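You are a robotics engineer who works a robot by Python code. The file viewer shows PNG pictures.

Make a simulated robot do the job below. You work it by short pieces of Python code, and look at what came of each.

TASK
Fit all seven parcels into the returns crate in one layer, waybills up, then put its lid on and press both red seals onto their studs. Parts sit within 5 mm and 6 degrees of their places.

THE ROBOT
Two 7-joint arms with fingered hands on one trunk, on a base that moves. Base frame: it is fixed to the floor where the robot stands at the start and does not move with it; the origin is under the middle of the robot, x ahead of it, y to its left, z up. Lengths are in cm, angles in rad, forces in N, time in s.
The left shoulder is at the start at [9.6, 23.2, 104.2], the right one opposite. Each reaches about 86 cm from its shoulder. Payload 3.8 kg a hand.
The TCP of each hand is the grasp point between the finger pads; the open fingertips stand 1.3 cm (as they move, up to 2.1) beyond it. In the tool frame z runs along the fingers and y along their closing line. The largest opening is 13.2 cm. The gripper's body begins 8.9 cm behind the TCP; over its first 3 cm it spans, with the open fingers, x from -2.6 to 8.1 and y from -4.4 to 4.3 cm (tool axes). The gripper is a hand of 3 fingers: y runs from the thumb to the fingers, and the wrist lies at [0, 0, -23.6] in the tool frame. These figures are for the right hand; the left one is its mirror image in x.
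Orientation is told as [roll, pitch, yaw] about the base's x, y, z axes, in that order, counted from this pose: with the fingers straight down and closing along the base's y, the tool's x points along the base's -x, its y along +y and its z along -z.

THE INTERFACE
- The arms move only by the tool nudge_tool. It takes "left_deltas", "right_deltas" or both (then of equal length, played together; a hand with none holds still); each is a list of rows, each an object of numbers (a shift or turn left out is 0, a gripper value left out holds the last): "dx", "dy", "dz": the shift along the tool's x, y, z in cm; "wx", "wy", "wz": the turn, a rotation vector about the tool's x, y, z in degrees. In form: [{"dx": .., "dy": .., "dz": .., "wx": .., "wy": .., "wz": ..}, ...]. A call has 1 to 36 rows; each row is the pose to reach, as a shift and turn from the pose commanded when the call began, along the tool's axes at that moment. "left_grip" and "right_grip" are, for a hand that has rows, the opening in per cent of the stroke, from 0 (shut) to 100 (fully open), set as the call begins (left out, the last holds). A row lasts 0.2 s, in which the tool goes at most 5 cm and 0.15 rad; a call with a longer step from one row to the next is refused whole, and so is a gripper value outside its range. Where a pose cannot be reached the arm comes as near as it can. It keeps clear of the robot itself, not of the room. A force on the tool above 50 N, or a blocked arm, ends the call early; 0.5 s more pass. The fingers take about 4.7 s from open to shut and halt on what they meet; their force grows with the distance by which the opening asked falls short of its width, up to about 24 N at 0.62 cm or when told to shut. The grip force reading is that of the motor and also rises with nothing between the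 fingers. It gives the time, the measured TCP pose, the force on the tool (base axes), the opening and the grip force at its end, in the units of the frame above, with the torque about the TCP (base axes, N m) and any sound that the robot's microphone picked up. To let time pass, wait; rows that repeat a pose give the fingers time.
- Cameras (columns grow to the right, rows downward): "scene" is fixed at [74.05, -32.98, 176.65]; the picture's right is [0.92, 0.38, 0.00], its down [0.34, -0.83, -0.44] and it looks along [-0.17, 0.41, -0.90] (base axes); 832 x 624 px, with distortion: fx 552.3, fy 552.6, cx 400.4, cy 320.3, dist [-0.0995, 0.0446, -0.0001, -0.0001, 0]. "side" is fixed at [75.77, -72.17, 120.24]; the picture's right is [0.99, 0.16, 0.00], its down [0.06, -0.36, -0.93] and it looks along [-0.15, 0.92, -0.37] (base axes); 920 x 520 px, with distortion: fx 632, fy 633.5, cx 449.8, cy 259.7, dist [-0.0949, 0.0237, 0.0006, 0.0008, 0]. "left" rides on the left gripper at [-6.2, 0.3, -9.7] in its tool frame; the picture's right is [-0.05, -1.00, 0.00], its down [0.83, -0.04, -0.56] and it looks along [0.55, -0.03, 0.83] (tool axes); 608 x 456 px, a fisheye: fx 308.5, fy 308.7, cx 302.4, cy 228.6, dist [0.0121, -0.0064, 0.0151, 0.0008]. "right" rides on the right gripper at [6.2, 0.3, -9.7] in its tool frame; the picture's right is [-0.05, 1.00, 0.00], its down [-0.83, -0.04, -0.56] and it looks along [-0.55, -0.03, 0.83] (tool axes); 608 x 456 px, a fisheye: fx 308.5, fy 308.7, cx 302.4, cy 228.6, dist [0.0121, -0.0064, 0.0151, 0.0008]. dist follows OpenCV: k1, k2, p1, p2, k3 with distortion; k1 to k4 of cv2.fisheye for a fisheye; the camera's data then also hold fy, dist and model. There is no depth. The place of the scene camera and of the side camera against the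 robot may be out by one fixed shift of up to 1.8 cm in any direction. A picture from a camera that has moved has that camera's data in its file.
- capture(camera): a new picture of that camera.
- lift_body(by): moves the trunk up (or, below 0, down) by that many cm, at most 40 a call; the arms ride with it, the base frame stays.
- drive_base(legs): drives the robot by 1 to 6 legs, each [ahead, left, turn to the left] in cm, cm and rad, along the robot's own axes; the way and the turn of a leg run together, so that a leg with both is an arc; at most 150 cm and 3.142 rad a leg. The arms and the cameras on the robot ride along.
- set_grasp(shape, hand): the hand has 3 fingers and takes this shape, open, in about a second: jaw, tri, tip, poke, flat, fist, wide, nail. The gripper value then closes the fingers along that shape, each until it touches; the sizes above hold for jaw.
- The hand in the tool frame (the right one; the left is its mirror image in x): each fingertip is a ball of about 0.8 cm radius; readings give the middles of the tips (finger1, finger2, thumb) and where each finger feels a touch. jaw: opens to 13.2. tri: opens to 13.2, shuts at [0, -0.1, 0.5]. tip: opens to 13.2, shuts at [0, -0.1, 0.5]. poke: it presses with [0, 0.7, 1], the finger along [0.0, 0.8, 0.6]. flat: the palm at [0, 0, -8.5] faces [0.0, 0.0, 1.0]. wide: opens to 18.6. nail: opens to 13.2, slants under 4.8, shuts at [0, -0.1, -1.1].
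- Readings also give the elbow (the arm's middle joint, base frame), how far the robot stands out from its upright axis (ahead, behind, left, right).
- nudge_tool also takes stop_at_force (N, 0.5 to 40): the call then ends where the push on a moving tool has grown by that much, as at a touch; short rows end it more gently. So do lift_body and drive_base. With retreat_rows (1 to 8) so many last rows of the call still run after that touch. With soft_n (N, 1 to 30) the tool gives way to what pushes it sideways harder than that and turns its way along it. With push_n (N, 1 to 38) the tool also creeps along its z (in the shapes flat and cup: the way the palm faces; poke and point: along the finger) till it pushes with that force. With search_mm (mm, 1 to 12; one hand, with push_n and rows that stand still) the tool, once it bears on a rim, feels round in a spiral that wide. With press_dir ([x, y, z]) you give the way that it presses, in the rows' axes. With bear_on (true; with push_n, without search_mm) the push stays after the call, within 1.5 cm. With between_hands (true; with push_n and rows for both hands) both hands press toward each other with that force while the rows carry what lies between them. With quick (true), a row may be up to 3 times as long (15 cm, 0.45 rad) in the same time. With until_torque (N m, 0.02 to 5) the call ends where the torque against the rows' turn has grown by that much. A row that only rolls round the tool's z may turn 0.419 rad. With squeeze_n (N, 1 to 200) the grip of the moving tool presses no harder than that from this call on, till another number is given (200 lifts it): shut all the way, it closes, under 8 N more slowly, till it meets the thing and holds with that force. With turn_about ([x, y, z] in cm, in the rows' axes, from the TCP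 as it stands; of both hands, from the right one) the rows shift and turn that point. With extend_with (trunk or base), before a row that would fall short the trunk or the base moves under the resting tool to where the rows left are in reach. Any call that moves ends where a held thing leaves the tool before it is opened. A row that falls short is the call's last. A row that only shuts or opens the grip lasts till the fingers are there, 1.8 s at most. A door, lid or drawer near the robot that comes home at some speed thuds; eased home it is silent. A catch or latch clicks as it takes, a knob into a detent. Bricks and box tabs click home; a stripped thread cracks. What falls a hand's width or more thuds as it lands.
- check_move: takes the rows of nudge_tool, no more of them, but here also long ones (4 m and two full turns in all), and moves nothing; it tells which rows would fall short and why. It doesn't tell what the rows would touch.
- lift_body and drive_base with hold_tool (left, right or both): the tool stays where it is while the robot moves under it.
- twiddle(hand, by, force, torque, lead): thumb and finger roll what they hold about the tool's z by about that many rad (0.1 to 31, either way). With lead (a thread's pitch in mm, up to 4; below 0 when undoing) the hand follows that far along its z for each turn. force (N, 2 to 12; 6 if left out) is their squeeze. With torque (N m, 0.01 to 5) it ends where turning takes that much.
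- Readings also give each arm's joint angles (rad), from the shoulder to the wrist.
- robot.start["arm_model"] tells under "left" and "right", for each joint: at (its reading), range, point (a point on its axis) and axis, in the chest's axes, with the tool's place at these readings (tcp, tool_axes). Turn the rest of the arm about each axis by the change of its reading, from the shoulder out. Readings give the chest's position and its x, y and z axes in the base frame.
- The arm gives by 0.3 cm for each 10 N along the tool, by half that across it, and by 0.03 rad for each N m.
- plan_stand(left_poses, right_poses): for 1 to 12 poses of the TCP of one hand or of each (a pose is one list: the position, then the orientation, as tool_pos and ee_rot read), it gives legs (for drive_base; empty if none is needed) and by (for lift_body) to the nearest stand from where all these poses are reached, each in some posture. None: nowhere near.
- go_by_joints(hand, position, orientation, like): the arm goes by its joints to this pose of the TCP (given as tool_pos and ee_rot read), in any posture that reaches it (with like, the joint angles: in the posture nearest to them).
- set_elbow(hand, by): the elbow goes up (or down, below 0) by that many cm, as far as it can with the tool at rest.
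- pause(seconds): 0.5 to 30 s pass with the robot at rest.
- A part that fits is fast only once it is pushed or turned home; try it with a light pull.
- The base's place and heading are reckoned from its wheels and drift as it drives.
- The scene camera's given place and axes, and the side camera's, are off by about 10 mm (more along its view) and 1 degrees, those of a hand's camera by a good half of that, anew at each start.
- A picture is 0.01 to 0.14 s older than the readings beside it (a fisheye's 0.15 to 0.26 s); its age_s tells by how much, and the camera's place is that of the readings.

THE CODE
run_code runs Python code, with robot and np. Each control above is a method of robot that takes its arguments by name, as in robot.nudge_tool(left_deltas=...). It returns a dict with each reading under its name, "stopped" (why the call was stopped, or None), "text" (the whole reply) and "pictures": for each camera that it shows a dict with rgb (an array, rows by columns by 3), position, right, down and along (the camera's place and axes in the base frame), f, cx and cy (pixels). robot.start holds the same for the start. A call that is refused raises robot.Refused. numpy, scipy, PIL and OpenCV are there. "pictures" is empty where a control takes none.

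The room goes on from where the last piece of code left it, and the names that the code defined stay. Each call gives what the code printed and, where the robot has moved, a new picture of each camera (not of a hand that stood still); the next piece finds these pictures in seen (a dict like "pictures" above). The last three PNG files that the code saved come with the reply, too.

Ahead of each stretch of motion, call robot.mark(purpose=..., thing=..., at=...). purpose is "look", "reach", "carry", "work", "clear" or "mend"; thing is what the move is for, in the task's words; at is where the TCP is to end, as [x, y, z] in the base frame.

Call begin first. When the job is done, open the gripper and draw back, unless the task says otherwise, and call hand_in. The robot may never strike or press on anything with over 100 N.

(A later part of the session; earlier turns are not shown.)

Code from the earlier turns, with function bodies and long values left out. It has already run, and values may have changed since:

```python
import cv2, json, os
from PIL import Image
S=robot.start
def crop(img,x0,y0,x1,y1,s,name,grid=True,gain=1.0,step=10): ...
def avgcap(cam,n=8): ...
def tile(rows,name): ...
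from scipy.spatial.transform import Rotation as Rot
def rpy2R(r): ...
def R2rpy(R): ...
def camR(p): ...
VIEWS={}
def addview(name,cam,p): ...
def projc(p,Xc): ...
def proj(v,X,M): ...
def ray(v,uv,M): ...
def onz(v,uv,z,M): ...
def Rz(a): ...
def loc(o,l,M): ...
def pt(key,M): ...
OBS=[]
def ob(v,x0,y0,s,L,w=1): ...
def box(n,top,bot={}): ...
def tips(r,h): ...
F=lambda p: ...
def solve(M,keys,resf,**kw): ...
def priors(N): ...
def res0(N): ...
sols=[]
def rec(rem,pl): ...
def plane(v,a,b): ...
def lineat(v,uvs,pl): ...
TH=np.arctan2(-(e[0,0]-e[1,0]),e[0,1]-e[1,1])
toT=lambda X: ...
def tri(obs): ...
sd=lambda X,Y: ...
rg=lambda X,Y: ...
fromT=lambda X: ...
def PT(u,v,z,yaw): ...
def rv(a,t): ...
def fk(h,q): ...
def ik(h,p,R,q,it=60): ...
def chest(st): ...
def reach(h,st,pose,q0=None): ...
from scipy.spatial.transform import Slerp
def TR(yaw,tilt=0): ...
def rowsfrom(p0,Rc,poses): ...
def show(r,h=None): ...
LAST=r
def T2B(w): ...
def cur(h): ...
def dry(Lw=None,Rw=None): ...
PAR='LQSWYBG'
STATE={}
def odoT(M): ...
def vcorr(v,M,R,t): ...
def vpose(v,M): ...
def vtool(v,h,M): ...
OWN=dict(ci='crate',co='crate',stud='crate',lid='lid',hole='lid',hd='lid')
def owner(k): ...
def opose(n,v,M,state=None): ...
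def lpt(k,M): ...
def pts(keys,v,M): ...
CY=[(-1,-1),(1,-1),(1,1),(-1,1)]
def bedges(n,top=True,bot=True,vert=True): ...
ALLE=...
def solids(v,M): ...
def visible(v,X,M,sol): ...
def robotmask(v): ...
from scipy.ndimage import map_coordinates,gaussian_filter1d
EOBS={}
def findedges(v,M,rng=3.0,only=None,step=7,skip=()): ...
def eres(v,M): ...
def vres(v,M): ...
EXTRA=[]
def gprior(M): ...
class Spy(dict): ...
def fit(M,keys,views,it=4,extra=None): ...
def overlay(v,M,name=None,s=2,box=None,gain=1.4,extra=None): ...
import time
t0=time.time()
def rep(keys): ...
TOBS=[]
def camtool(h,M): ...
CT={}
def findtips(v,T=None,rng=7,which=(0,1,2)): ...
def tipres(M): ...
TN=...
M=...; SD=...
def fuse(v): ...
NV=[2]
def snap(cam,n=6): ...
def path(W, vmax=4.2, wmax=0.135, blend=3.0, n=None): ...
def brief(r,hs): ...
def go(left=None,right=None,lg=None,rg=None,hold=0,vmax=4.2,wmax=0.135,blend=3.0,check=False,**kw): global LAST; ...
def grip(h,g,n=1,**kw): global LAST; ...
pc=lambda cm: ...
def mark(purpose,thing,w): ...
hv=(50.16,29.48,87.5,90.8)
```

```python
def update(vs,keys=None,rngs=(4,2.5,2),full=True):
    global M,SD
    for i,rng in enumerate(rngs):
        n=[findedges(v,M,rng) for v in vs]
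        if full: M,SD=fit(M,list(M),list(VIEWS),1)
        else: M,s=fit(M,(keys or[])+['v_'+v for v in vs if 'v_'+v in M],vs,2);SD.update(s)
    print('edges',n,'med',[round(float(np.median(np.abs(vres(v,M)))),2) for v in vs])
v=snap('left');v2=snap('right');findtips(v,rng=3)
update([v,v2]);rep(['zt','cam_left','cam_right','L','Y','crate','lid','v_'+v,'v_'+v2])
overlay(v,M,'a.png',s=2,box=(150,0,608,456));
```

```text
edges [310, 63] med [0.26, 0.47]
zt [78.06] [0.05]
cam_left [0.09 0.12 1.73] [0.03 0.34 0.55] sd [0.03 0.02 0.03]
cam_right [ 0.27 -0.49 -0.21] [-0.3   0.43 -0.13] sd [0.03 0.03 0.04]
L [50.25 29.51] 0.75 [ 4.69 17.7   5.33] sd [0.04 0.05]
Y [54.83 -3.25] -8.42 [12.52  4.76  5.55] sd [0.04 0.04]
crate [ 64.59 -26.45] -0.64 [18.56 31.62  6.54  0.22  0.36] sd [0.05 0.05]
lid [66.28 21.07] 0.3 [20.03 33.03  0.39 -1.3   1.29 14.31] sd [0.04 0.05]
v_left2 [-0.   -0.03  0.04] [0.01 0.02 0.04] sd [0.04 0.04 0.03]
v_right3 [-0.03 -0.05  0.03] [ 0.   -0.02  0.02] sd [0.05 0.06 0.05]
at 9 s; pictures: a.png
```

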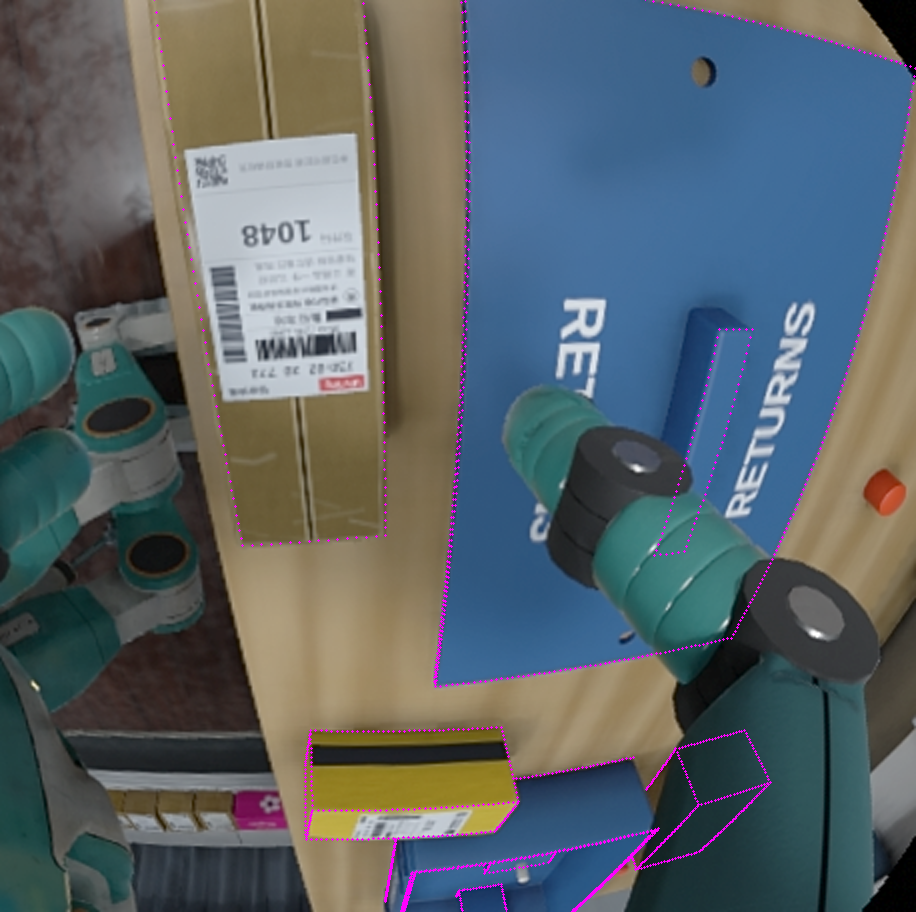

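```python
def oT(n): x=M[n];q=toT([x[0],x[1],0])[0];return q[0],q[1],(np.degrees(x[2]-TH) if len(x)>2 else 0)
top=lambda n:M['zt'][0]+M[n][5]
u,w,y=oT('L');gp=(u,w,top('L')-0.9,y+90)
mark('reach','long brown parcel',gp)
go(left=[(u,w,86,y+90),gp],vmax=2.5,blend=1.5)
grip('left',0,2,squeeze_n=10)
print(LAST['text'])
```

```text
t11.1 left T [50.21 29.58 82.53] rpy [ 0.11  0.34 90.56] F [0.52 0.23 0.2 ] tq [0.04, 0.03, -0.02] gap 7.32 ff 0.1 elb [ 24.  42. 111.]
   stopped: None {"left joints allow a turn about the tool's z of": [3.491, -2.443]}
t13.1 left T [50.22 29.58 82.52] rpy [ 0.11  0.34 90.56] F [-0.07 -0.19 -0.4 ] tq [-0.02, -0.01, 0.0] gap 4.49 ff 9.3 elb [ 24.  42. 111.]
   stopped: None {'left_mean force': [-0.21, -0.01, -0.07], 'left_touch': [[-1.18, 2.4, 0.51], [1.2, 2.42, 0.55], [0.01, -2.49, 0.42]], 'right_mean force': [0.1, -0.02, 0.02], "left joints allow a turn about the tool's z of": [3.491, -2.443]}
   tips [[-1.2, 3.03, 0.53], [1.19, 3.05, 0.52], [0.0, -3.08, 0.45]]
time_s: 13.1
left_tool_pos: [36.01, 45.83, 82.52]
left_ee_rot: [0.002, 0.006, 1.953]
left_ft_force: [0.0, -0.2, -0.4]
left_mean force: [-0.21, -0.01, -0.07]
left_wrist_torque: [-0.02, -0.01, 0.0]
left_finger_gap: 4.49
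left_finger_force: 9.3
left_shape: jaw
left_fingertips: [[-1.2, 3.03, 0.53], [1.19, 3.05, 0.52], [0.0, -3.08, 0.45]]
left_touch: [[-1.18, 2.4, 0.51], [1.2, 2.42, 0.55], [0.01, -2.49, 0.42]]
left_joint angles: [2.149, 2.314, -1.709, 2.398, -1.421, 1.403, 0.55]
left_elbow: [6.51, 48.17, 110.6]
right_tool_pos: [59.8, -38.95, 92.44]
right_ee_rot: [0.004, 0.003, -0.254]
right_ft_force: [0.0, -0.2, 0.5]
right_mean force: [0.1, -0.02, 0.02]
right_wrist_torque: [0.02, -0.02, -0.01]
right_finger_gap: 13.2
right_finger_force: 0.1
right_shape: jaw
right_fingertips: [[1.14, 7.42, 0.49], [-1.17, 7.42, 0.47], [-0.02, -7.46, 0.46]]
right_joint angles: [2.557, 2.562, -1.553, 2.361, 1.909, -1.965, -0.588]
right_elbow: [37.72, -55.03, 103.94]
left joints allow a turn about the tool's z of: [3.491, -2.443]
trunk travel left (down, up): [-32.8, 15.4]
robot x, y, heading: [21.78, -4.07, 0.345]
stands out: [37.3, 28.3, 61.5, 60.0]
chest position: [26.8, -2.54, 102.81]
chest axes: [[0.8084, 0.2932, -0.5104], [-0.341, 0.9401, 0.0], [0.4799, 0.1741, 0.8599]]
stops so far: 1
at 13 s; pictures: scene, left, side
```

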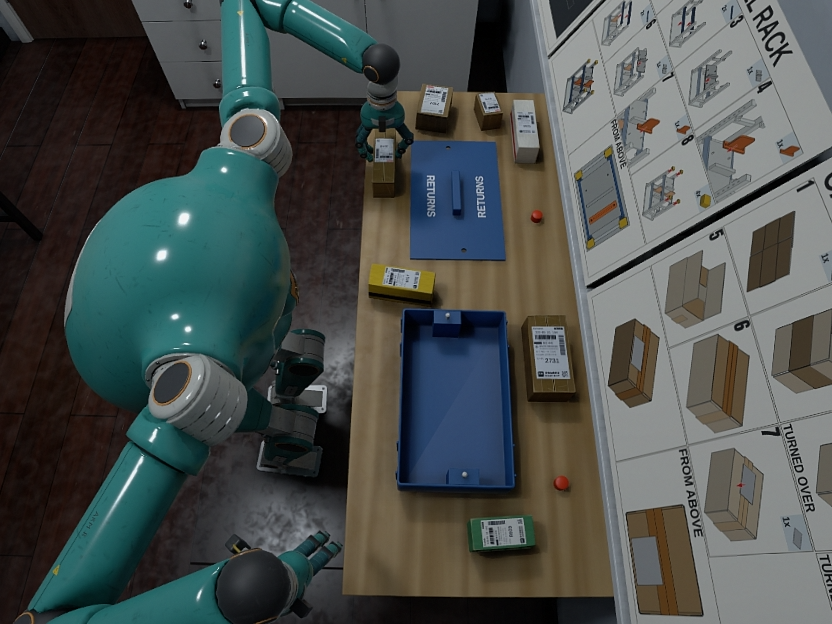

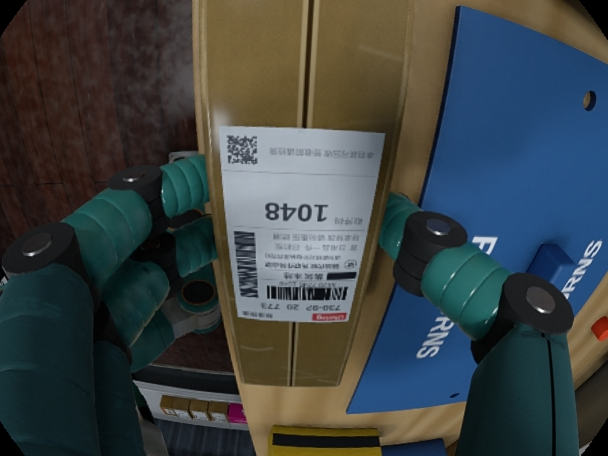

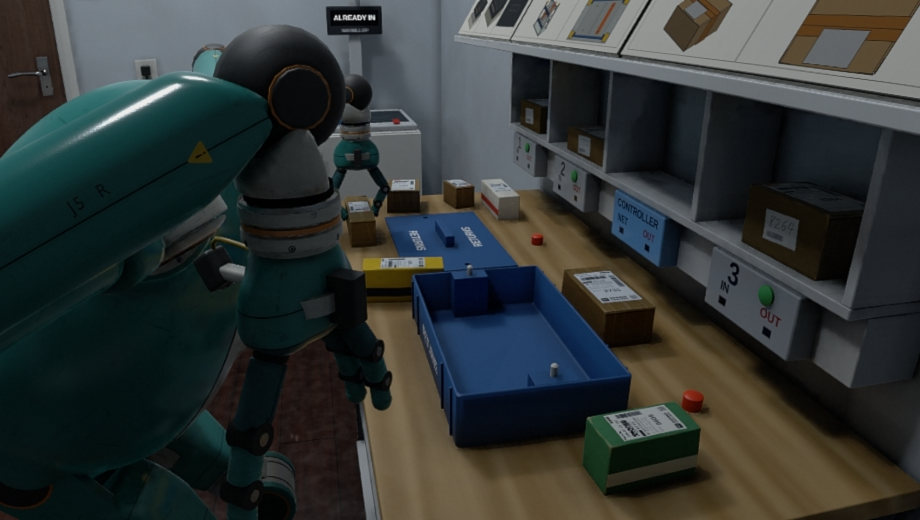

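```python
LB=dict(L=((360,75,9),[(133,573),(302,571),(297,785),(125,785)]),Q=((360,75,9),[(599,90),(795,118),(747,354),(547,334)]),S=((460,80,8),[(146,108),(272,98),(328,251),(202,265)]),Y=((360,230,6),[(153,219),(364,249),(349,356),(134,326)]),B=((360,230,6),[(1030,579),(1224,577),(1263,893),(1061,893)]),G=((385,440,7),[(670,564),(965,543),(989,727),(686,749)]))
for n,((x0,y0,s),c) in LB.items():
    X=onz('scene0',np.array(c)/s+[x0-.5,y0-.5],top(n),M);R,t=opose(n,'scene0',M);l=(X-t)@R;m=l.mean(0)
    M['lab'+n]=np.r_[m[:2],2*np.abs(l-m).mean(0)[:2]];OWN['lab'+n]=n;ALLE+=bedges('lab'+n,bot=False,vert=False)
lpt0=lpt
def lpt(k,M):
    if k[0].startswith('lab'): o=M[k[0]];return (o[0]+k[1]*o[2]/2,o[1]+k[2]*o[3]/2,M[k[0][3]][5]+0.02)
    return lpt0(k,M)
def take(n,h):
    Ro,to=opose(n,None,M,STATE);R,t=cur(h);Rr=R.T@Ro;Rn=np.round(Rr)
    if abs(np.linalg.det(Rn)-1)>1e-6 or Rot.from_matrix(Rr@Rn.T).magnitude()>0.3:Rn=Rr
    M[n+'_h']=np.r_[R.T@(to-t),Rot.from_matrix(Rr@Rn.T).as_rotvec()];STATE[n]=('hand',h,n+'_h',Rn)
update(list(VIEWS),rngs=(3,2))
take('L','left');rep(['L_h'])
v=snap('left');update([v],['L_h'],rngs=(6,4,2.5),full=False);rep(['L_h'])
update([v],rngs=(2.5,));rep(['L_h','L','zt','cam_left','crate','v_'+v]+['lab'+n for n in LB])
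overlay(v,M,'a.png',s=2,box=(150,0,608,456));
```

```text
edges [467, 409, 223, 283, 405, 460, 367, 63] med [0.4, 0.45, 0.31, 0.33, 0.35, 0.44, 0.22, 0.5]
Traceback (most recent call last):
  File "code17", line 14, in <module>
    take('L','left');rep(['L_h'])
    ~~~~^^^^^^^^^^^^
  File "code17", line 11, in take
    if abs(np.linalg.det(Rn)-1)>1e-6 or Rot.from_matrix(Rr@Rn.T).magnitude()>0.3:Rn=Rr
           ~~~~~~~~~~~~~^^^^
numpy.linalg.LinAlgError: 1-dimensional array given. Array must be at least two-dimensional
at 13 s; pictures: none, as the robot has not moved
```

```python
def take(n,h):
    Ro,to=opose(n,None,M,STATE);t,R=cur(h);Rr=R.T@Ro;Rn=np.round(Rr)
    if abs(np.linalg.det(Rn)-1)>1e-6 or Rot.from_matrix(Rr@Rn.T).magnitude()>0.3:Rn=Rr
    M[n+'_h']=np.r_[R.T@(to-t),Rot.from_matrix(Rr@Rn.T).as_rotvec()];STATE[n]=('hand',h,n+'_h',Rn)
take('L','left');rep(['L_h'])
v=snap('left');update([v],['L_h'],rngs=(6,4,2.5),full=False);rep(['L_h'])
update([v],rngs=(2.5,));rep(['L_h','L','zt','cam_left','crate','v_'+v]+['lab'+n for n in LB])
overlay(v,M,'a.png',s=2,box=(150,0,608,456));
```

```text
L_h [ 0.07 -0.05  4.47] [ 0.11 -0.34 -0.1 ] sd [0. 0. 0.]
edges [289] med [0.15]
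L_h [-0.02 -0.07  4.38] [ 0.21  1.64 -0.45] sd [0.03 0.07 0.02]
edges [288] med [0.13]
L_h [-0.05 -0.07  4.38] [ 0.24  1.79 -0.5 ] sd [0.04 0.07 0.05]
L [50.25 29.43] 0.66 [ 4.66 17.68  5.35] sd [0.04 0.04]
zt [78.09] [0.04]
cam_left [0.1  0.12 1.74] [0.04 0.34 0.54] sd [0.03 0.02 0.03]
crate [ 64.58 -26.48] -0.69 [18.62 31.65  6.55  0.18  0.37] sd [0.05 0.05]
v_left4 [ 0.01  0.07 -0.07] [0.01 0.07 0.05] sd [0.03 0.04 0.04]
labL [-0.07  0.15  4.05  6.92] [0.01 0.02 0.01 0.04]
labQ [-0.06  0.08  5.26  8.97] [0.02 0.03 0.03 0.05]
labS [0.15 0.28 3.81 6.57] [0.06 0.13 0.11 0.24]
labY [-0.02 -0.02  6.91  4.11] [0.02 0.02 0.03 0.03]
labB [ 0.13  0.14  6.11 10.38] [0.02 0.03 0.04 0.05]
labG [0.12 0.05 6.91 4.02] [0.03 0.02 0.05 0.04]
at 13 s; pictures: a.png
```

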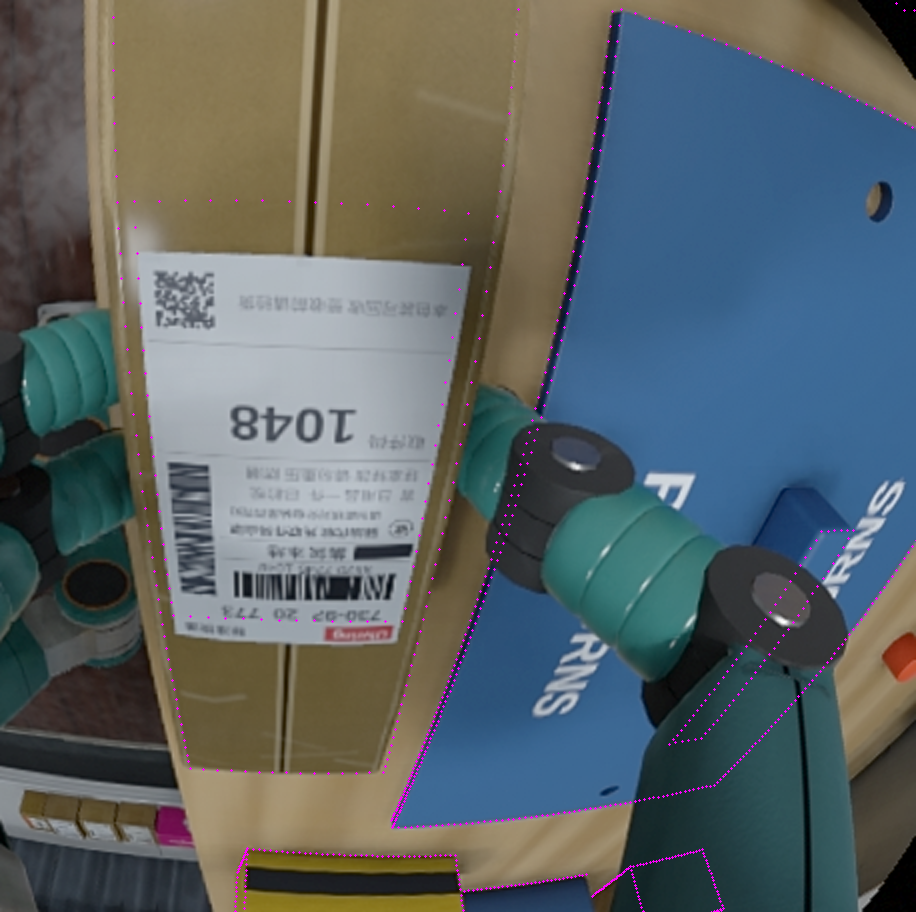

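```python
take('L','left')
tile([[overlay('left4',M,None,s=2,box=(190,90,420,400)),overlay('left2',M,None,s=3,box=(225,50,360,280)),overlay('scene0',M,None,s=7,box=(365,115,402,205))],[overlay('left1',M,None,s=4,box=(125,130,290,205)),overlay('left0',M,None,s=3,box=(95,55,265,170))]],'a.png')
```

```text
Traceback (most recent call last):
  File "code19", line 1, in <module>
    take('L','left')
    ~~~~^^^^^^^^^^^^
  File "code18", line 2, in take
    Ro,to=opose(n,None,M,STATE);t,R=cur(h);Rr=R.T@Ro;Rn=np.round(Rr)
          ~~~~~^^^^^^^^^^^^^^^^
  File "code12", line 31, in opose
    R,t=vtool(v,s[1],M);o=M[s[2]];return R@Rot.from_rotvec(o[3:]).as_matrix()@s[3],t+R@o[:3]
        ~~~~~^^^^^^^^^^
  File "code12", line 19, in vtool
    r=VIEWS[v]['read'];R,t=rpy2R(r[h+'_ee_rot']),np.array(r[h+'_tool_pos'])
      ~~~~~^^^
KeyError: None
at 13 s; pictures: none, as the robot has not moved
```

```python
STATE.pop('L');take('L','left')
tile([[overlay('left4',M,None,s=2,box=(190,90,420,400)),overlay('left2',M,None,s=3,box=(225,50,360,280)),overlay('scene0',M,None,s=7,box=(365,115,402,205))],[overlay('left1',M,None,s=4,box=(125,130,290,205)),overlay('left0',M,None,s=3,box=(95,55,265,170))]],'a.png')
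```

```text
at 13 s; pictures: a.png
```

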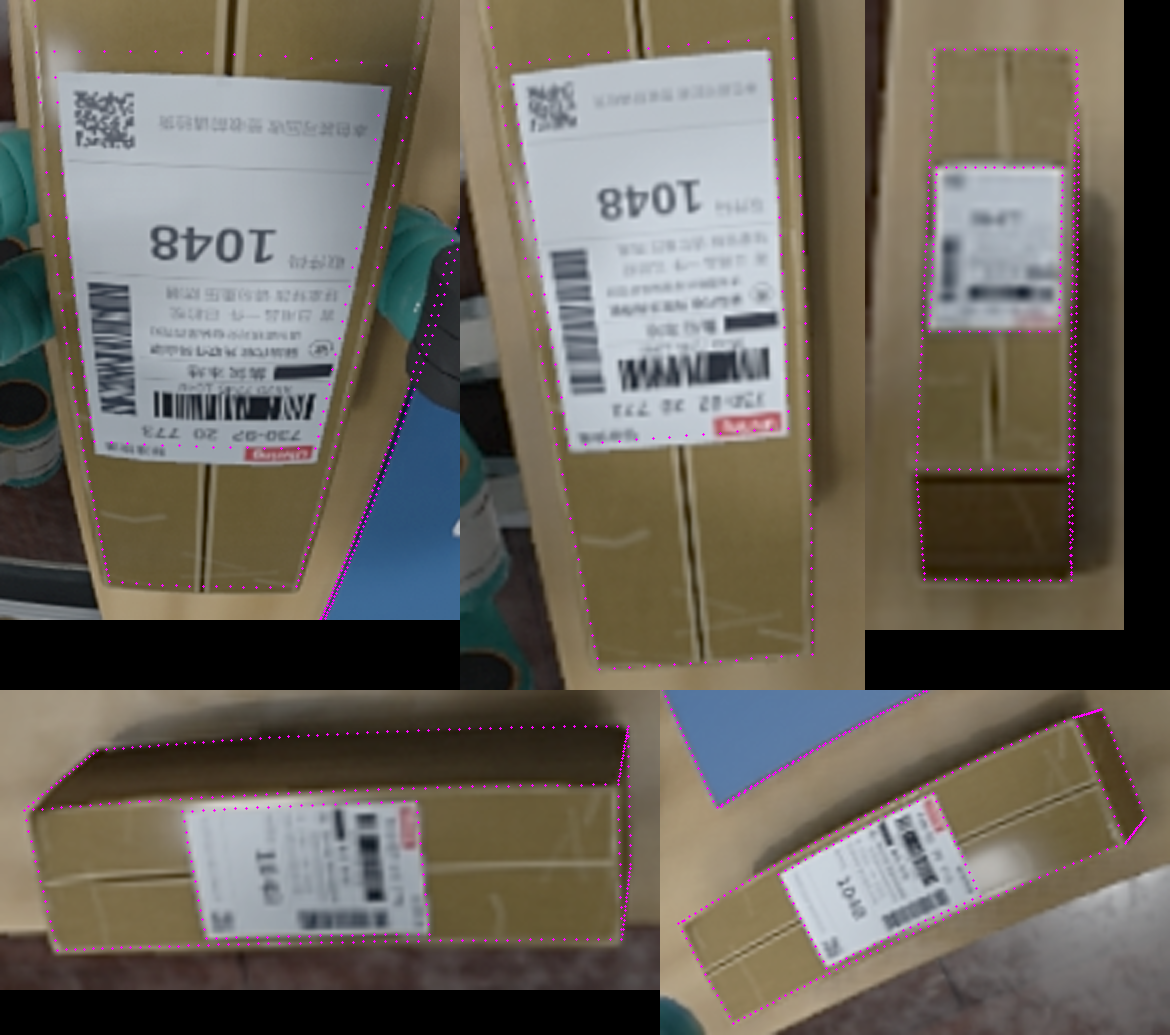

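```python
def findedges(v,M,rng=3.0,only=None,step=7,skip=('ci',),lrng=None):
    V=VIEWS[v];im=V['p']['rgb'].astype(np.float32);H,Wd=im.shape[:2];sol=solids(v,M);mk=robotmask(v);out=[]
    Rc,tc=vpose(v,M);rng0=rng
    for ka,kb in ALLE:
        o=owner(ka);lab=ka[0].startswith('lab');rng=(lrng or rng0*(2.5 if V['cam'] in CT else 1)) if lab else rng0
        if V['state'].get(o)=='?' or (only and o not in only) or ka[0] in skip or o in V.get('skip',()):continue
        A,B=pts([ka,kb],v,M);Ro,to=opose(o,v,M);nr=Ro@np.array([(ka[1]+kb[1])/2,(ka[2]+kb[2])/2,0]);face=(tc-A)@nr>0
        if ka[0] in('lid','co') and face==bool(ka[3]):continue
        tt=np.linspace(0,1,201);X=A+np.outer(tt,B-A);ok=((X-tc)@Rc)[:,2]>1
        uv=proj(v,X,M);ln=np.linalg.norm(B-A)
        ok&=(uv[:,0]>6)&(uv[:,0]<Wd-7)&(uv[:,1]>6)&(uv[:,1]<H-7)&(tt*ln>0.45)&((1-tt)*ln>0.45)
        if not ok.any():continue
        s=np.r_[0,np.cumsum(np.linalg.norm(np.diff(uv,axis=0),axis=1))];ok&=np.r_[False,np.diff(s//step)>0]
        idx=np.where(ok)[0]
        if len(idx)==0:continue
        idx=idx[visible(v,X[idx],M,sol)&~mk[uv[idx,1].round().astype(int),uv[idx,0].round().astype(int)]]
        uo=proj(v,X+0.1*nr,M)-uv
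        for i in idx:
            tg=uv[min(i+1,200)]-uv[i-1];tg/=np.linalg.norm(tg);n=np.array([-tg[1],tg[0]])
            if n@uo[i]<0:n=-n
            d=np.arange(-rng-2,rng+2.01,0.25);G=uv[i]+d[:,None,None]*n+np.arange(-2.5,2.6,1)[None,:,None]*tg
            pr=np.stack([map_coordinates(im[...,c],[G[...,1],G[...,0]],order=1,mode='nearest').mean(1) for c in range(3)],1)
            gg=gaussian_filter1d(pr,2.4,axis=0,order=1,mode='nearest')*4;g=-gg[:,2] if lab else np.linalg.norm(gg,axis=1)
            pk=[j for j in range(8,len(d)-8) if g[j]>=g[j-1] and g[j]>g[j+1] and g[j]>(10 if lab else 3.5)]
            if not pk:continue
            j=max(j for j in pk if g[j]>0.5*max(g[pk])) if lab else max(pk,key=lambda j:np.sqrt(g[j])*np.exp(-0.5*(d[j]/(0.7*rng))**2))
            dd=d[j]+0.25*0.5*(g[j-1]-g[j+1])/(g[j-1]-2*g[j]+g[j+1])
            dist=np.linalg.norm(X[i]-tc);sg=np.hypot(0.5,(0.01 if lab else 0.07 if ka[0] in list('LQSB') else 0.04)*V['p']['f']/dist)*(1.6 if g[j]<8 else 1)*(1.6 if ka[0] in('ci','hd') else 1)*(1 if V['cam'] in CT else 1.5)
            out.append((ka,kb,tt[i],uv[i]+dd*n,n,sg))
    keys=sorted({e[0] for e in out}|{e[1] for e in out});ix={k:i for i,k in enumerate(keys)}
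    if out: EOBS[v]=dict(keys=keys,a=np.array([ix[e[0]] for e in out]),b=np.array([ix[e[1]] for e in out]),t=np.array([e[2] for e in out])[:,None],uv=np.array([e[3] for e in out]),n=np.array([e[4] for e in out]),sg=np.array([e[5] for e in out]))
    else: EOBS.pop(v,None)
    return len(out)
for n in LB:M['lab'+n][:2]=0
def ontable(v,n):
    def f(M):
        R,t=opose(n,v,M);R2,t2=opose(n,v,M,{});return [R[0,2]/.003,R[1,2]/.01,(t[2]-t2[2])/.03]+list((t-t2)[:2]/0.1)
    return f
M['L0_h']=M['L_h'].copy();VIEWS['left4']['state']['L']=('hand','left','L0_h',STATE['L'][3])
EXTRA[:]=[tipres,lambda M:np.concatenate([M['lab'+n][:2]/0.02 for n in LB]),ontable('left4','L')]
update(['left2','left4'],rngs=(4,))
update(list(VIEWS),rngs=(3,2.5,2))
rep(M)
tile([[overlay('left4',M,None,s=2,box=(190,90,420,400)),overlay('left2',M,None,s=3,box=(225,50,360,280)),overlay('scene0',M,None,s=7,box=(365,115,402,205))]],'a.png')
```

```text
edges [356, 312] med [0.26, 0.24]
edges [469, 407, 219, 211, 377, 348, 357, 35, 315] med [0.31, 0.37, 0.34, 0.4, 0.41, 0.4, 0.23, 0.3, 0.19]
zt [78.11] [0.04]
sealh [1.49] [0.07]
hd [ 1.64 10.89  2.28] [0.03 0.05 0.02]
blk [-1.32  1.32  4.98  2.57  6.44 14.3   7.92] [0.02 0.02 0.02 0.02 0.02 0.04 0.04]
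cam_scene [-0.81  0.03  0.84] [-0.17 -0.25  0.04] sd [0.17 0.13 0.12]
cam_side [-0.93  0.04 -0.02] [ 0.07 -0.28 -0.02] sd [0.11 0.06 0.12]
cam_left [0.12 0.11 1.74] [0.03 0.28 0.5 ] sd [0.03 0.02 0.03]
cam_right [ 0.26 -0.48 -0.2 ] [-0.24  0.44 -0.12] sd [0.03 0.03 0.04]
L [50.27 29.46] 0.61 [ 4.64 17.65  5.39] sd [0.04 0.04]
Q [61.63 45.85] -9.07 [ 7.35 10.04  5.2 ] sd [0.05 0.06]
S [74.53 45.41] 11.52 [4.71 7.3  4.98] sd [0.05 0.08]
W [82.7  39.18] -0.24 [ 4.75 15.21  5.08] sd [0.06 0.1 ]
Y [54.82 -3.25] -8.44 [12.51  4.81  5.59] sd [0.03 0.04]
B [ 82.16 -18.31] 0.39 [ 7.37 15.1   5.53] sd [0.06 0.06]
G [ 71.83 -49.44] 4.63 [9.94 4.62 5.64] sd [0.07 0.07]
crate [ 64.59 -26.43] -0.67 [18.38 31.43  6.51  0.31  0.38] sd [0.05 0.05]
lid [66.25 21.05] 0.32 [19.98 33.    0.39 -1.3   1.29 14.29] sd [0.04 0.04]
seal1 [72.25 45.08] [0.09 0.16]
seal2 [92.26 -7.7 ] [0.09 0.09]
odo [-0.64  0.05  0.01] [0.05 0.08 0.  ]
v_left0 [-0.05 -0.08  0.01] [-0.01 -0.05  0.  ] sd [0.04 0.05 0.03]
v_right0 [ 0.01  0.07 -0.03] [-0.04  0.04 -0.04] sd [0.04 0.05 0.04]
v_left1 [ 0.   -0.02  0.02] [-0.03  0.01 -0.03] sd [0.04 0.04 0.03]
v_right1 [ 0.08  0.15 -0.08] [ 0.02 -0.01  0.02] sd [0.04 0.05 0.04]
tipr [0.75 0.77 0.89] [0.02 0.02 0.02]
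v_left2 [ 0.   -0.02  0.07] [-0.04 -0.02 -0.  ] sd [0.03 0.04 0.03]
v_right3 [-0.04 -0.03  0.04] [ 0.03 -0.04  0.02] sd [0.05 0.05 0.05]
labL [-0.07  0.03  4.02  6.92] [0.01 0.01 0.01 0.02]
labQ [-0.02  0.03  5.25  9.03] [0.01 0.02 0.03 0.06]
labS [ 0.01 -0.    3.67  7.19] [0.02 0.02 0.11 0.34]
labY [-0.01 -0.02  6.91  4.11] [0.01 0.01 0.03 0.03]
labB [ 0.03  0.03  6.1  10.39] [0.02 0.02 0.04 0.05]
labG [0.02 0.02 6.9  4.14] [0.02 0.02 0.06 0.05]
L_h [ 0.13 -0.04  4.43] [ 0.11 -0.34 -0.1 ] sd [10. 10. 10.]
v_left4 [ 0.    0.11 -0.04] [0.01 0.05 0.06] sd [0.03 0.04 0.03]
L0_h [ 0.24 -0.09  4.3 ] [ 0.18 -0.34  0.08] sd [0.03 0.03 0.04]
at 13 s; pictures: a.png
```

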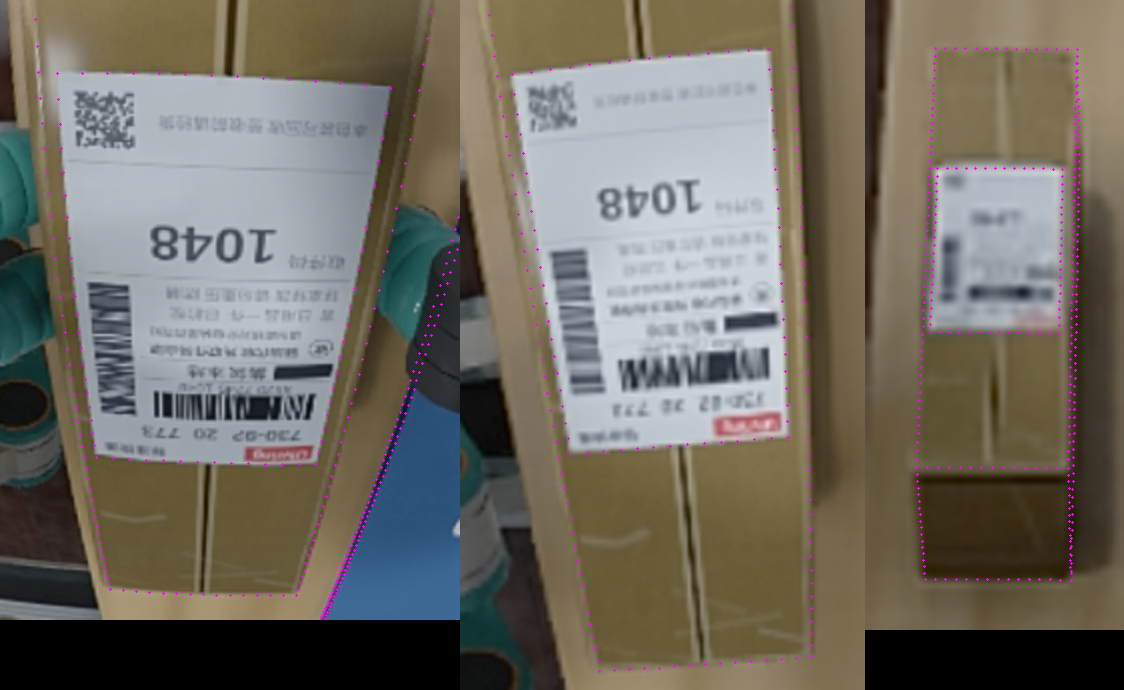

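```python
M['grid']=np.array([2.62,0.55])
CELLS=dict(L=(2,7),Q=(3,4),S=(2,3),W=(2,6),Y=(5,2),B=(3,6),G=(4,2))
def gridp(M):
    g=M['grid'];return np.r_[np.concatenate([(M[n][3:5]-(np.array(CELLS[n])*g[0]-g[1]))/0.01 for n in PAR]),np.concatenate([M['lab'+n][:2]/0.007 for n in LB])]
EXTRA[1]=gridp
update(list(VIEWS),rngs=(2,2));M['L_h']=M['L0_h'].copy();rep(['grid','L','L_h','crate'])
PL=sols[0][1]
def slot(n,h,dyaw,du=0,dv=0,M_=None):
    m=M_ or M;c,r,w,l=PL[n];g=m['grid'][0];Rc,tc=opose('crate',None,m,STATE)
    return Rc@Rz(np.radians(dyaw)),tc+Rc@np.array([(c+w/2-3.5)*g+du,(r+l/2-6)*g+dv,m['crate'][7]+h])
def toolfor(n,Ro,to,v=None):
    s=STATE[n];o=M[s[2]];R=Ro@(Rot.from_rotvec(o[3:]).as_matrix()@s[3]).T;p=to-R@o[:3]
    if v:  # as a step from where the camera says the hand is
        Rv,tv=vtool(v,s[1],M);r=VIEWS[v]['raw'];p=p-tv+np.array(r[0]);R=R@Rv.T@r[1]
    return p,R
snap0=snap
def snap(cam,n=6):
    v=snap0(cam,n)
    if cam in CT:VIEWS[v]['raw']=cur(cam)
    return v
def pT(w): return np.r_[toT(w[0])[0],np.degrees(R2rpy(Rz(-TH)@w[1]))]
hv=toolfor('L',*slot('L',7.3,-90));print(pT(hv))
u,w,y=oT('L');W=[(u,w,88,y+90),(55,15,92,75),(63,-10,92.5,28),(pT(hv)[0],pT(hv)[1],92.3,0),hv]
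mark('carry','long brown parcel',hv);go(left=W,hold=2)
v=snap('left');update([v],['L_h'],rngs=(5,3),full=False);update([v],rngs=(2.5,));rep(['L_h','crate','v_'+v,'cam_left'])
print(pT(toolfor('L',*slot('L',7.3,-90),v)))
overlay(v,M,'a.png',s=2);
```

```text
edges [469, 407, 221, 209, 376, 350, 359, 35, 307] med [0.32, 0.38, 0.39, 0.42, 0.45, 0.42, 0.31, 0.32, 0.25]
grid [2.6  0.46] [0.01 0.02]
L [50.23 29.47] 0.68 [ 4.71 17.71  5.37] sd [0.03 0.04]
L_h [ 0.24 -0.05  4.31] [ 0.19 -0.29  0.05] sd [10. 10. 10.]
crate [ 64.58 -26.4 ] -0.66 [18.39 31.44  6.51  0.31  0.38] sd [0.05 0.05]
[ 64.81 -28.96  90.09   0.19   0.29  -0.6 ]
t17.3 left T [ 65.04 -28.95  89.45] rpy [ 0.46  0.17 -0.14] F [ 0.43 -0.28 -0.9 ] tq [0.03, 0.03, -0.02] gap 4.45 ff 9.7 elb [ 58.   0. 112.]
   stopped: None {'left_mean force': [0.18, -0.24, -1.78], 'left_touch': [[-1.19, 2.37, 0.53], [1.15, 2.42, 0.48], [0.01, -2.46, 0.45]], 'right_mean force': [0.12, -0.01, -0.18], "left joints allow a turn about the tool's z of": [2.793, -3.665]}
edges [328] med [0.29]
edges [321] med [0.23]
L_h [ 0.16 -0.1   4.35] [ 0.71 -1.53  0.03] sd [0.02 0.04 0.04]
crate [ 64.63 -26.41] -0.6 [18.39 31.45  6.51  0.31  0.36] sd [0.04 0.04]
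v_left5 [-0.03 -0.01  0.09] [-0.03  0.05 -0.13] sd [0.04 0.04 0.03]
cam_left [0.12 0.11 1.74] [0.   0.28 0.49] sd [0.02 0.02 0.03]
[ 64.95 -28.99  90.     0.7    1.46  -0.43]
at 17 s; pictures: scene, left, side, a.png
```

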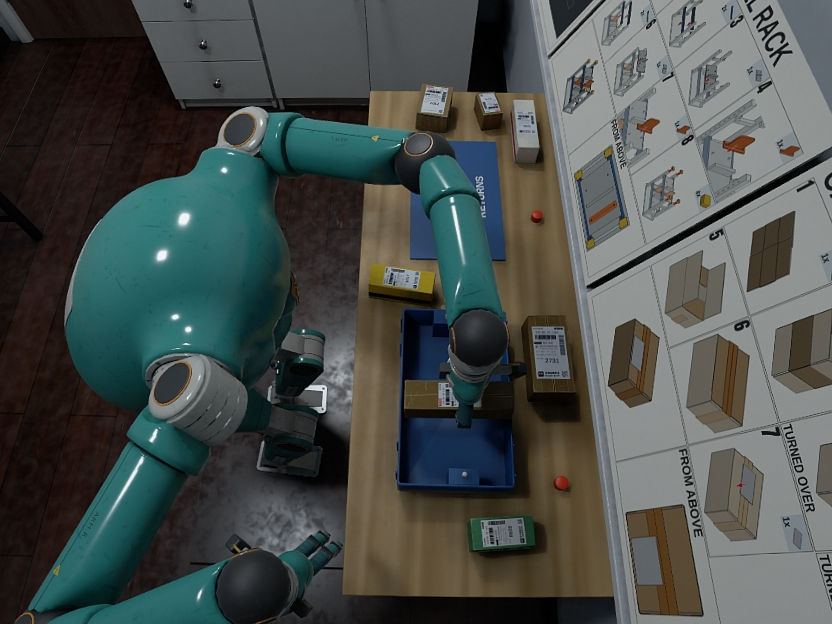

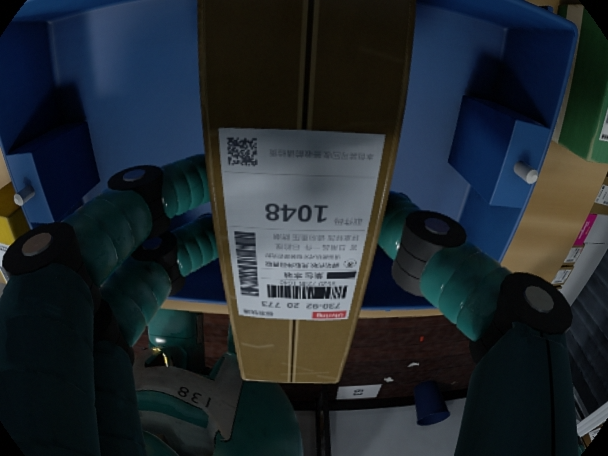

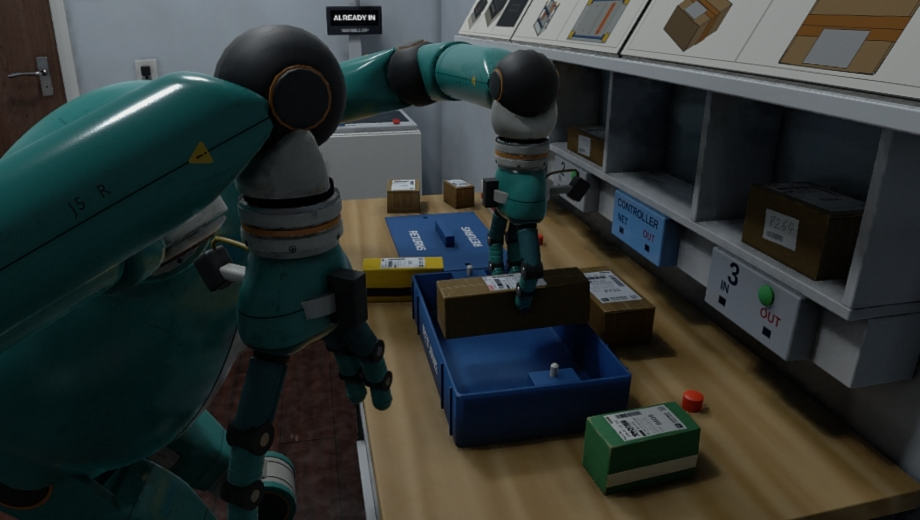

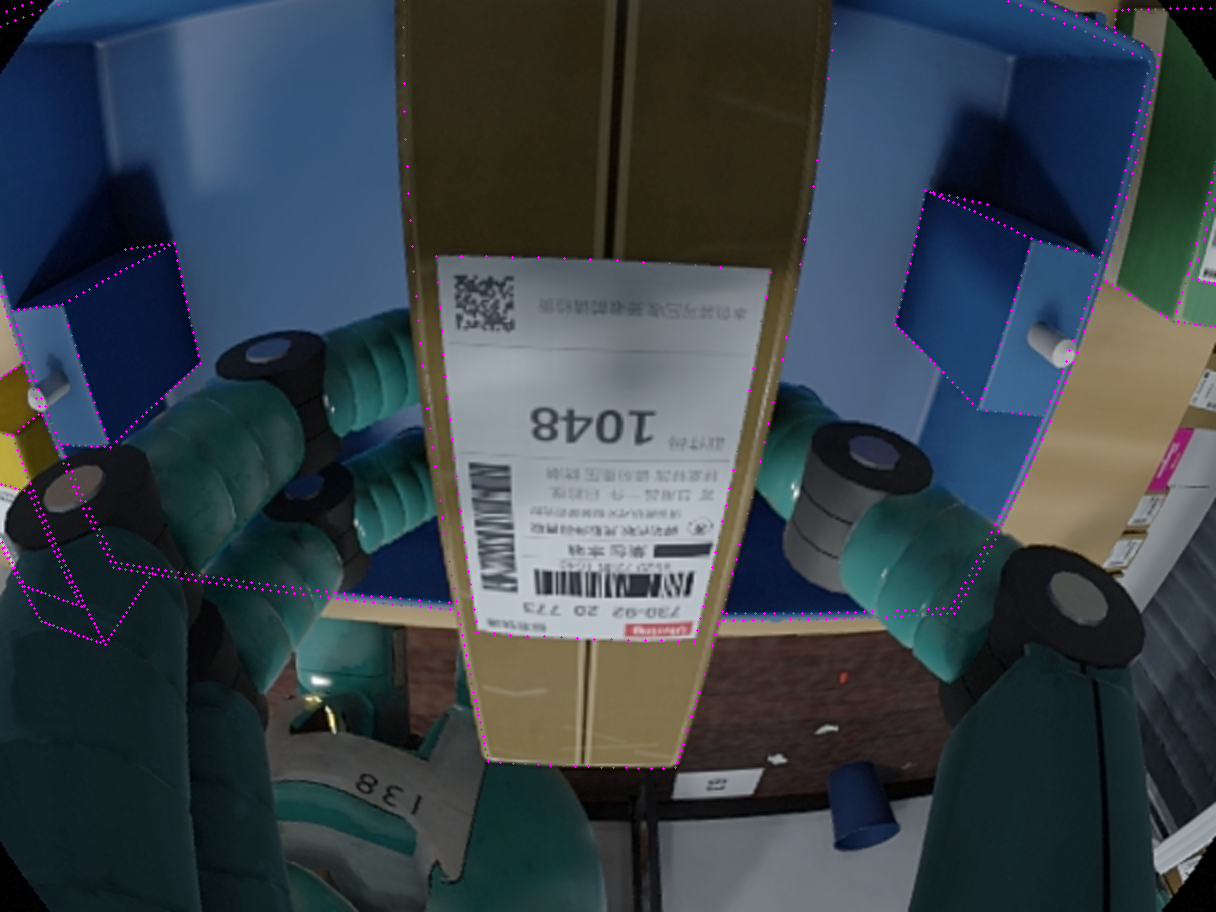

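```python
def incrate(n,v,M):
    R,t=opose(n,v,M);Rc,tc=opose('crate',v,M);l=(t-tc)@Rc;e=np.degrees(Rot.from_matrix(Rc.T@R).as_euler('zyx'))
    if n in PL: c,r,w,ll=PL[n];g=M['grid'][0];l=l-[(c+w/2-3.5)*g,(r+ll/2-6)*g,M['crate'][7]]
    return l,e
def drop(v):
    VIEWS.pop(v);EOBS.pop(v,None);M.pop('v_'+v,None)
def cross(n,v,name='a.png'):
    global M
    R,t=opose(n,v,M);yaw=np.arctan2(R[1,0],R[0,0]);M['tmp']=np.r_[t,Rot.from_matrix(R@Rz(-yaw)).as_rotvec()[:2],yaw]
    vs=[snap('scene',3),snap('side',3)]
    for x in vs:VIEWS[x]['state'][n]=('free','tmp')
    im=[overlay(vs[0],M,None,s=4,box=(385,300,535,500),gain=1.6),overlay(vs[1],M,None,s=3.5,box=(405,230,640,455),gain=1.6)]
    for rng in(2.5,2):
        for x in vs:findedges(x,M,rng,only=[n],step=4)
        M,s=fit(M,['tmp'],vs,2)
    print('hand cam',*incrate(n,v,M),' fixed cams',*incrate(n,vs[0],M))
    if name:tile([im],name)
    for x in vs:drop(x)
    M.pop('tmp')
cross('L',v)
```

```text
hand cam [0.19 0.02 6.74] [-89.71  -1.29  -0.23]  fixed cams [0.25 0.15 6.72] [-89.4   -1.11   0.8 ]
at 17 s; pictures: a.png
```

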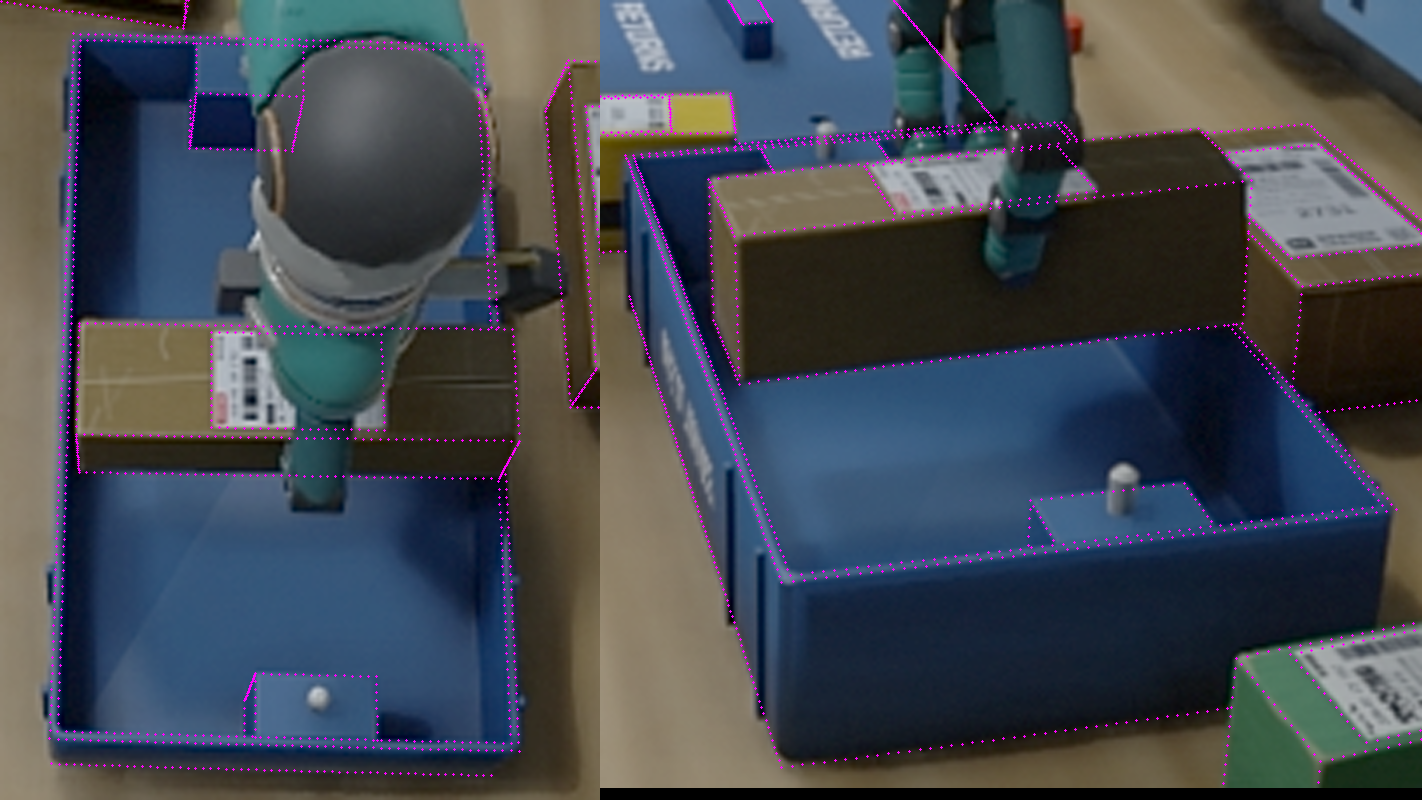

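```python
GU=2.62
def slot(n,h,dyaw,du=0,dv=0):
    c,r,w,l=PL[n];Rc,tc=opose('crate',None,M,STATE)
    return Rc@Rz(np.radians(dyaw)),tc+Rc@np.array([(c+w/2-3.5)*GU+du,(r+l/2-6)*GU+dv,M['crate'][7]+h])
def incrate(n,v,M):
    R,t=opose(n,v,M);Rc,tc=opose('crate',v,M);l=(t-tc)@Rc;e=np.degrees(Rot.from_matrix(Rc.T@R).as_euler('zyx'))
    if n in PL: c,r,w,ll=PL[n];l=l-[(c+w/2-3.5)*GU,(r+ll/2-6)*GU,M['crate'][7]]
    return l,e
CMD={'left':Rz(TH)@rpy2R(np.radians([0.19,-0.11,-0.37])),'right':Rz(TH)@rpy2R(np.radians([0,0,-35.9]))}
def go(left=None,right=None,lg=None,rg=None,hold=0,vmax=4.2,wmax=0.135,blend=3.0,check=False,pre=True,**kw):
    global LAST
    Ws={h:[cur(h)]+[w if isinstance(w[0],np.ndarray) else T2B(w) for w in W] for h,W in(('left',left),('right',right)) if W}
    n=max(len(path(W,vmax,wmax,blend)) for W in Ws.values());a={};new={}
    for h,W in Ws.items():
        ps=path(W,vmax,wmax,blend,n);p0,Rm=cur(h);far=np.linalg.norm(ps[-1][0]-p0)>15
        E=Rot.from_matrix(CMD[h]@Rm.T).as_rotvec()
        ps=[(p,Rot.from_rotvec(E*(1-(i+1)/n if far else 1)).as_matrix()@R) for i,(p,R) in enumerate(ps)]
        a[h+'_deltas']=rowsfrom(p0,CMD[h],ps+[ps[-1]]*hold);new[h]=ps[-1][1]
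    if check or pre:
        tx=robot.check_move(**a)['text'].split('\n')[0]
        if check: print(n,tx);return
        if not tx.startswith('every row'): raise RuntimeError(tx)
    if lg is not None:a['left_grip']=float(lg)
    if rg is not None:a['right_grip']=float(rg)
    LAST=robot.nudge_tool(**a,**kw);brief(LAST,Ws)
    for h in Ws: CMD[h]=cur(h)[1] if LAST['stopped'] or Rot.from_matrix(new[h]@cur(h)[1].T).magnitude()>0.02 else new[h]
    return LAST
end=toolfor('L',*slot('L',-0.15,-90,du=-0.02,dv=-0.03),v)
mark('carry','long brown parcel',end)
go(left=[toolfor('L',*slot('L',6.55,-90,du=-0.02,dv=-0.03),v),end],vmax=0.5,wmax=0.02,blend=0.15,stop_at_force=3)
print(pT(end))
M['L1_h']=M['L_h'].copy();STATE['L']=('hand','left','L1_h',STATE['L'][3])
v=snap('left');update([v],['L1_h'],rngs=(4,2.5),full=False);rep(['L1_h','v_'+v]);print(incrate('L',v,M))
```

```text
t21.4 left T [ 64.71 -28.81  82.77] rpy [ 0.8   1.15 -0.37] F [ 0.57  0.1  -0.5 ] tq [-0.01, -0.05, -0.02] gap 4.44 ff 10.1 elb [ 59.  -0. 108.]
   stopped: stopped in row 17 (left hand): the force on the tool changed by as much as was asked; the commanded pose now lies on the row's line, as far along as the tool got {'left_touch': [[-1.23, 2.45, 0.54], [1.22, 2.4, 0.51], [0.0, -2.55, 0.43]], "left joints allow a turn about the tool's z of": [2.793, -3.665], 'stopped in row 17 (left hand)': "the force on the tool changed by as much as was asked; the commanded pose now lies on the row's line, as far along as the tool got"}
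[ 64.93 -29.04  82.55   0.7    1.46  -0.43]
edges [278] med [0.26]
L1_h [ 0.18 -0.09  4.32] [ 0.72 -1.19  0.07] sd [0.01 0.04 0.01]
v_left8 [ 0.06 -0.   -0.01] [ 0.05 -0.06 -0.21] sd [0.01 0.02 0.01]
(array([-0.03,  0.15,  0.05]), array([-90.07,  -0.11,   0.12]))
at 21 s; pictures: scene, left, side
```

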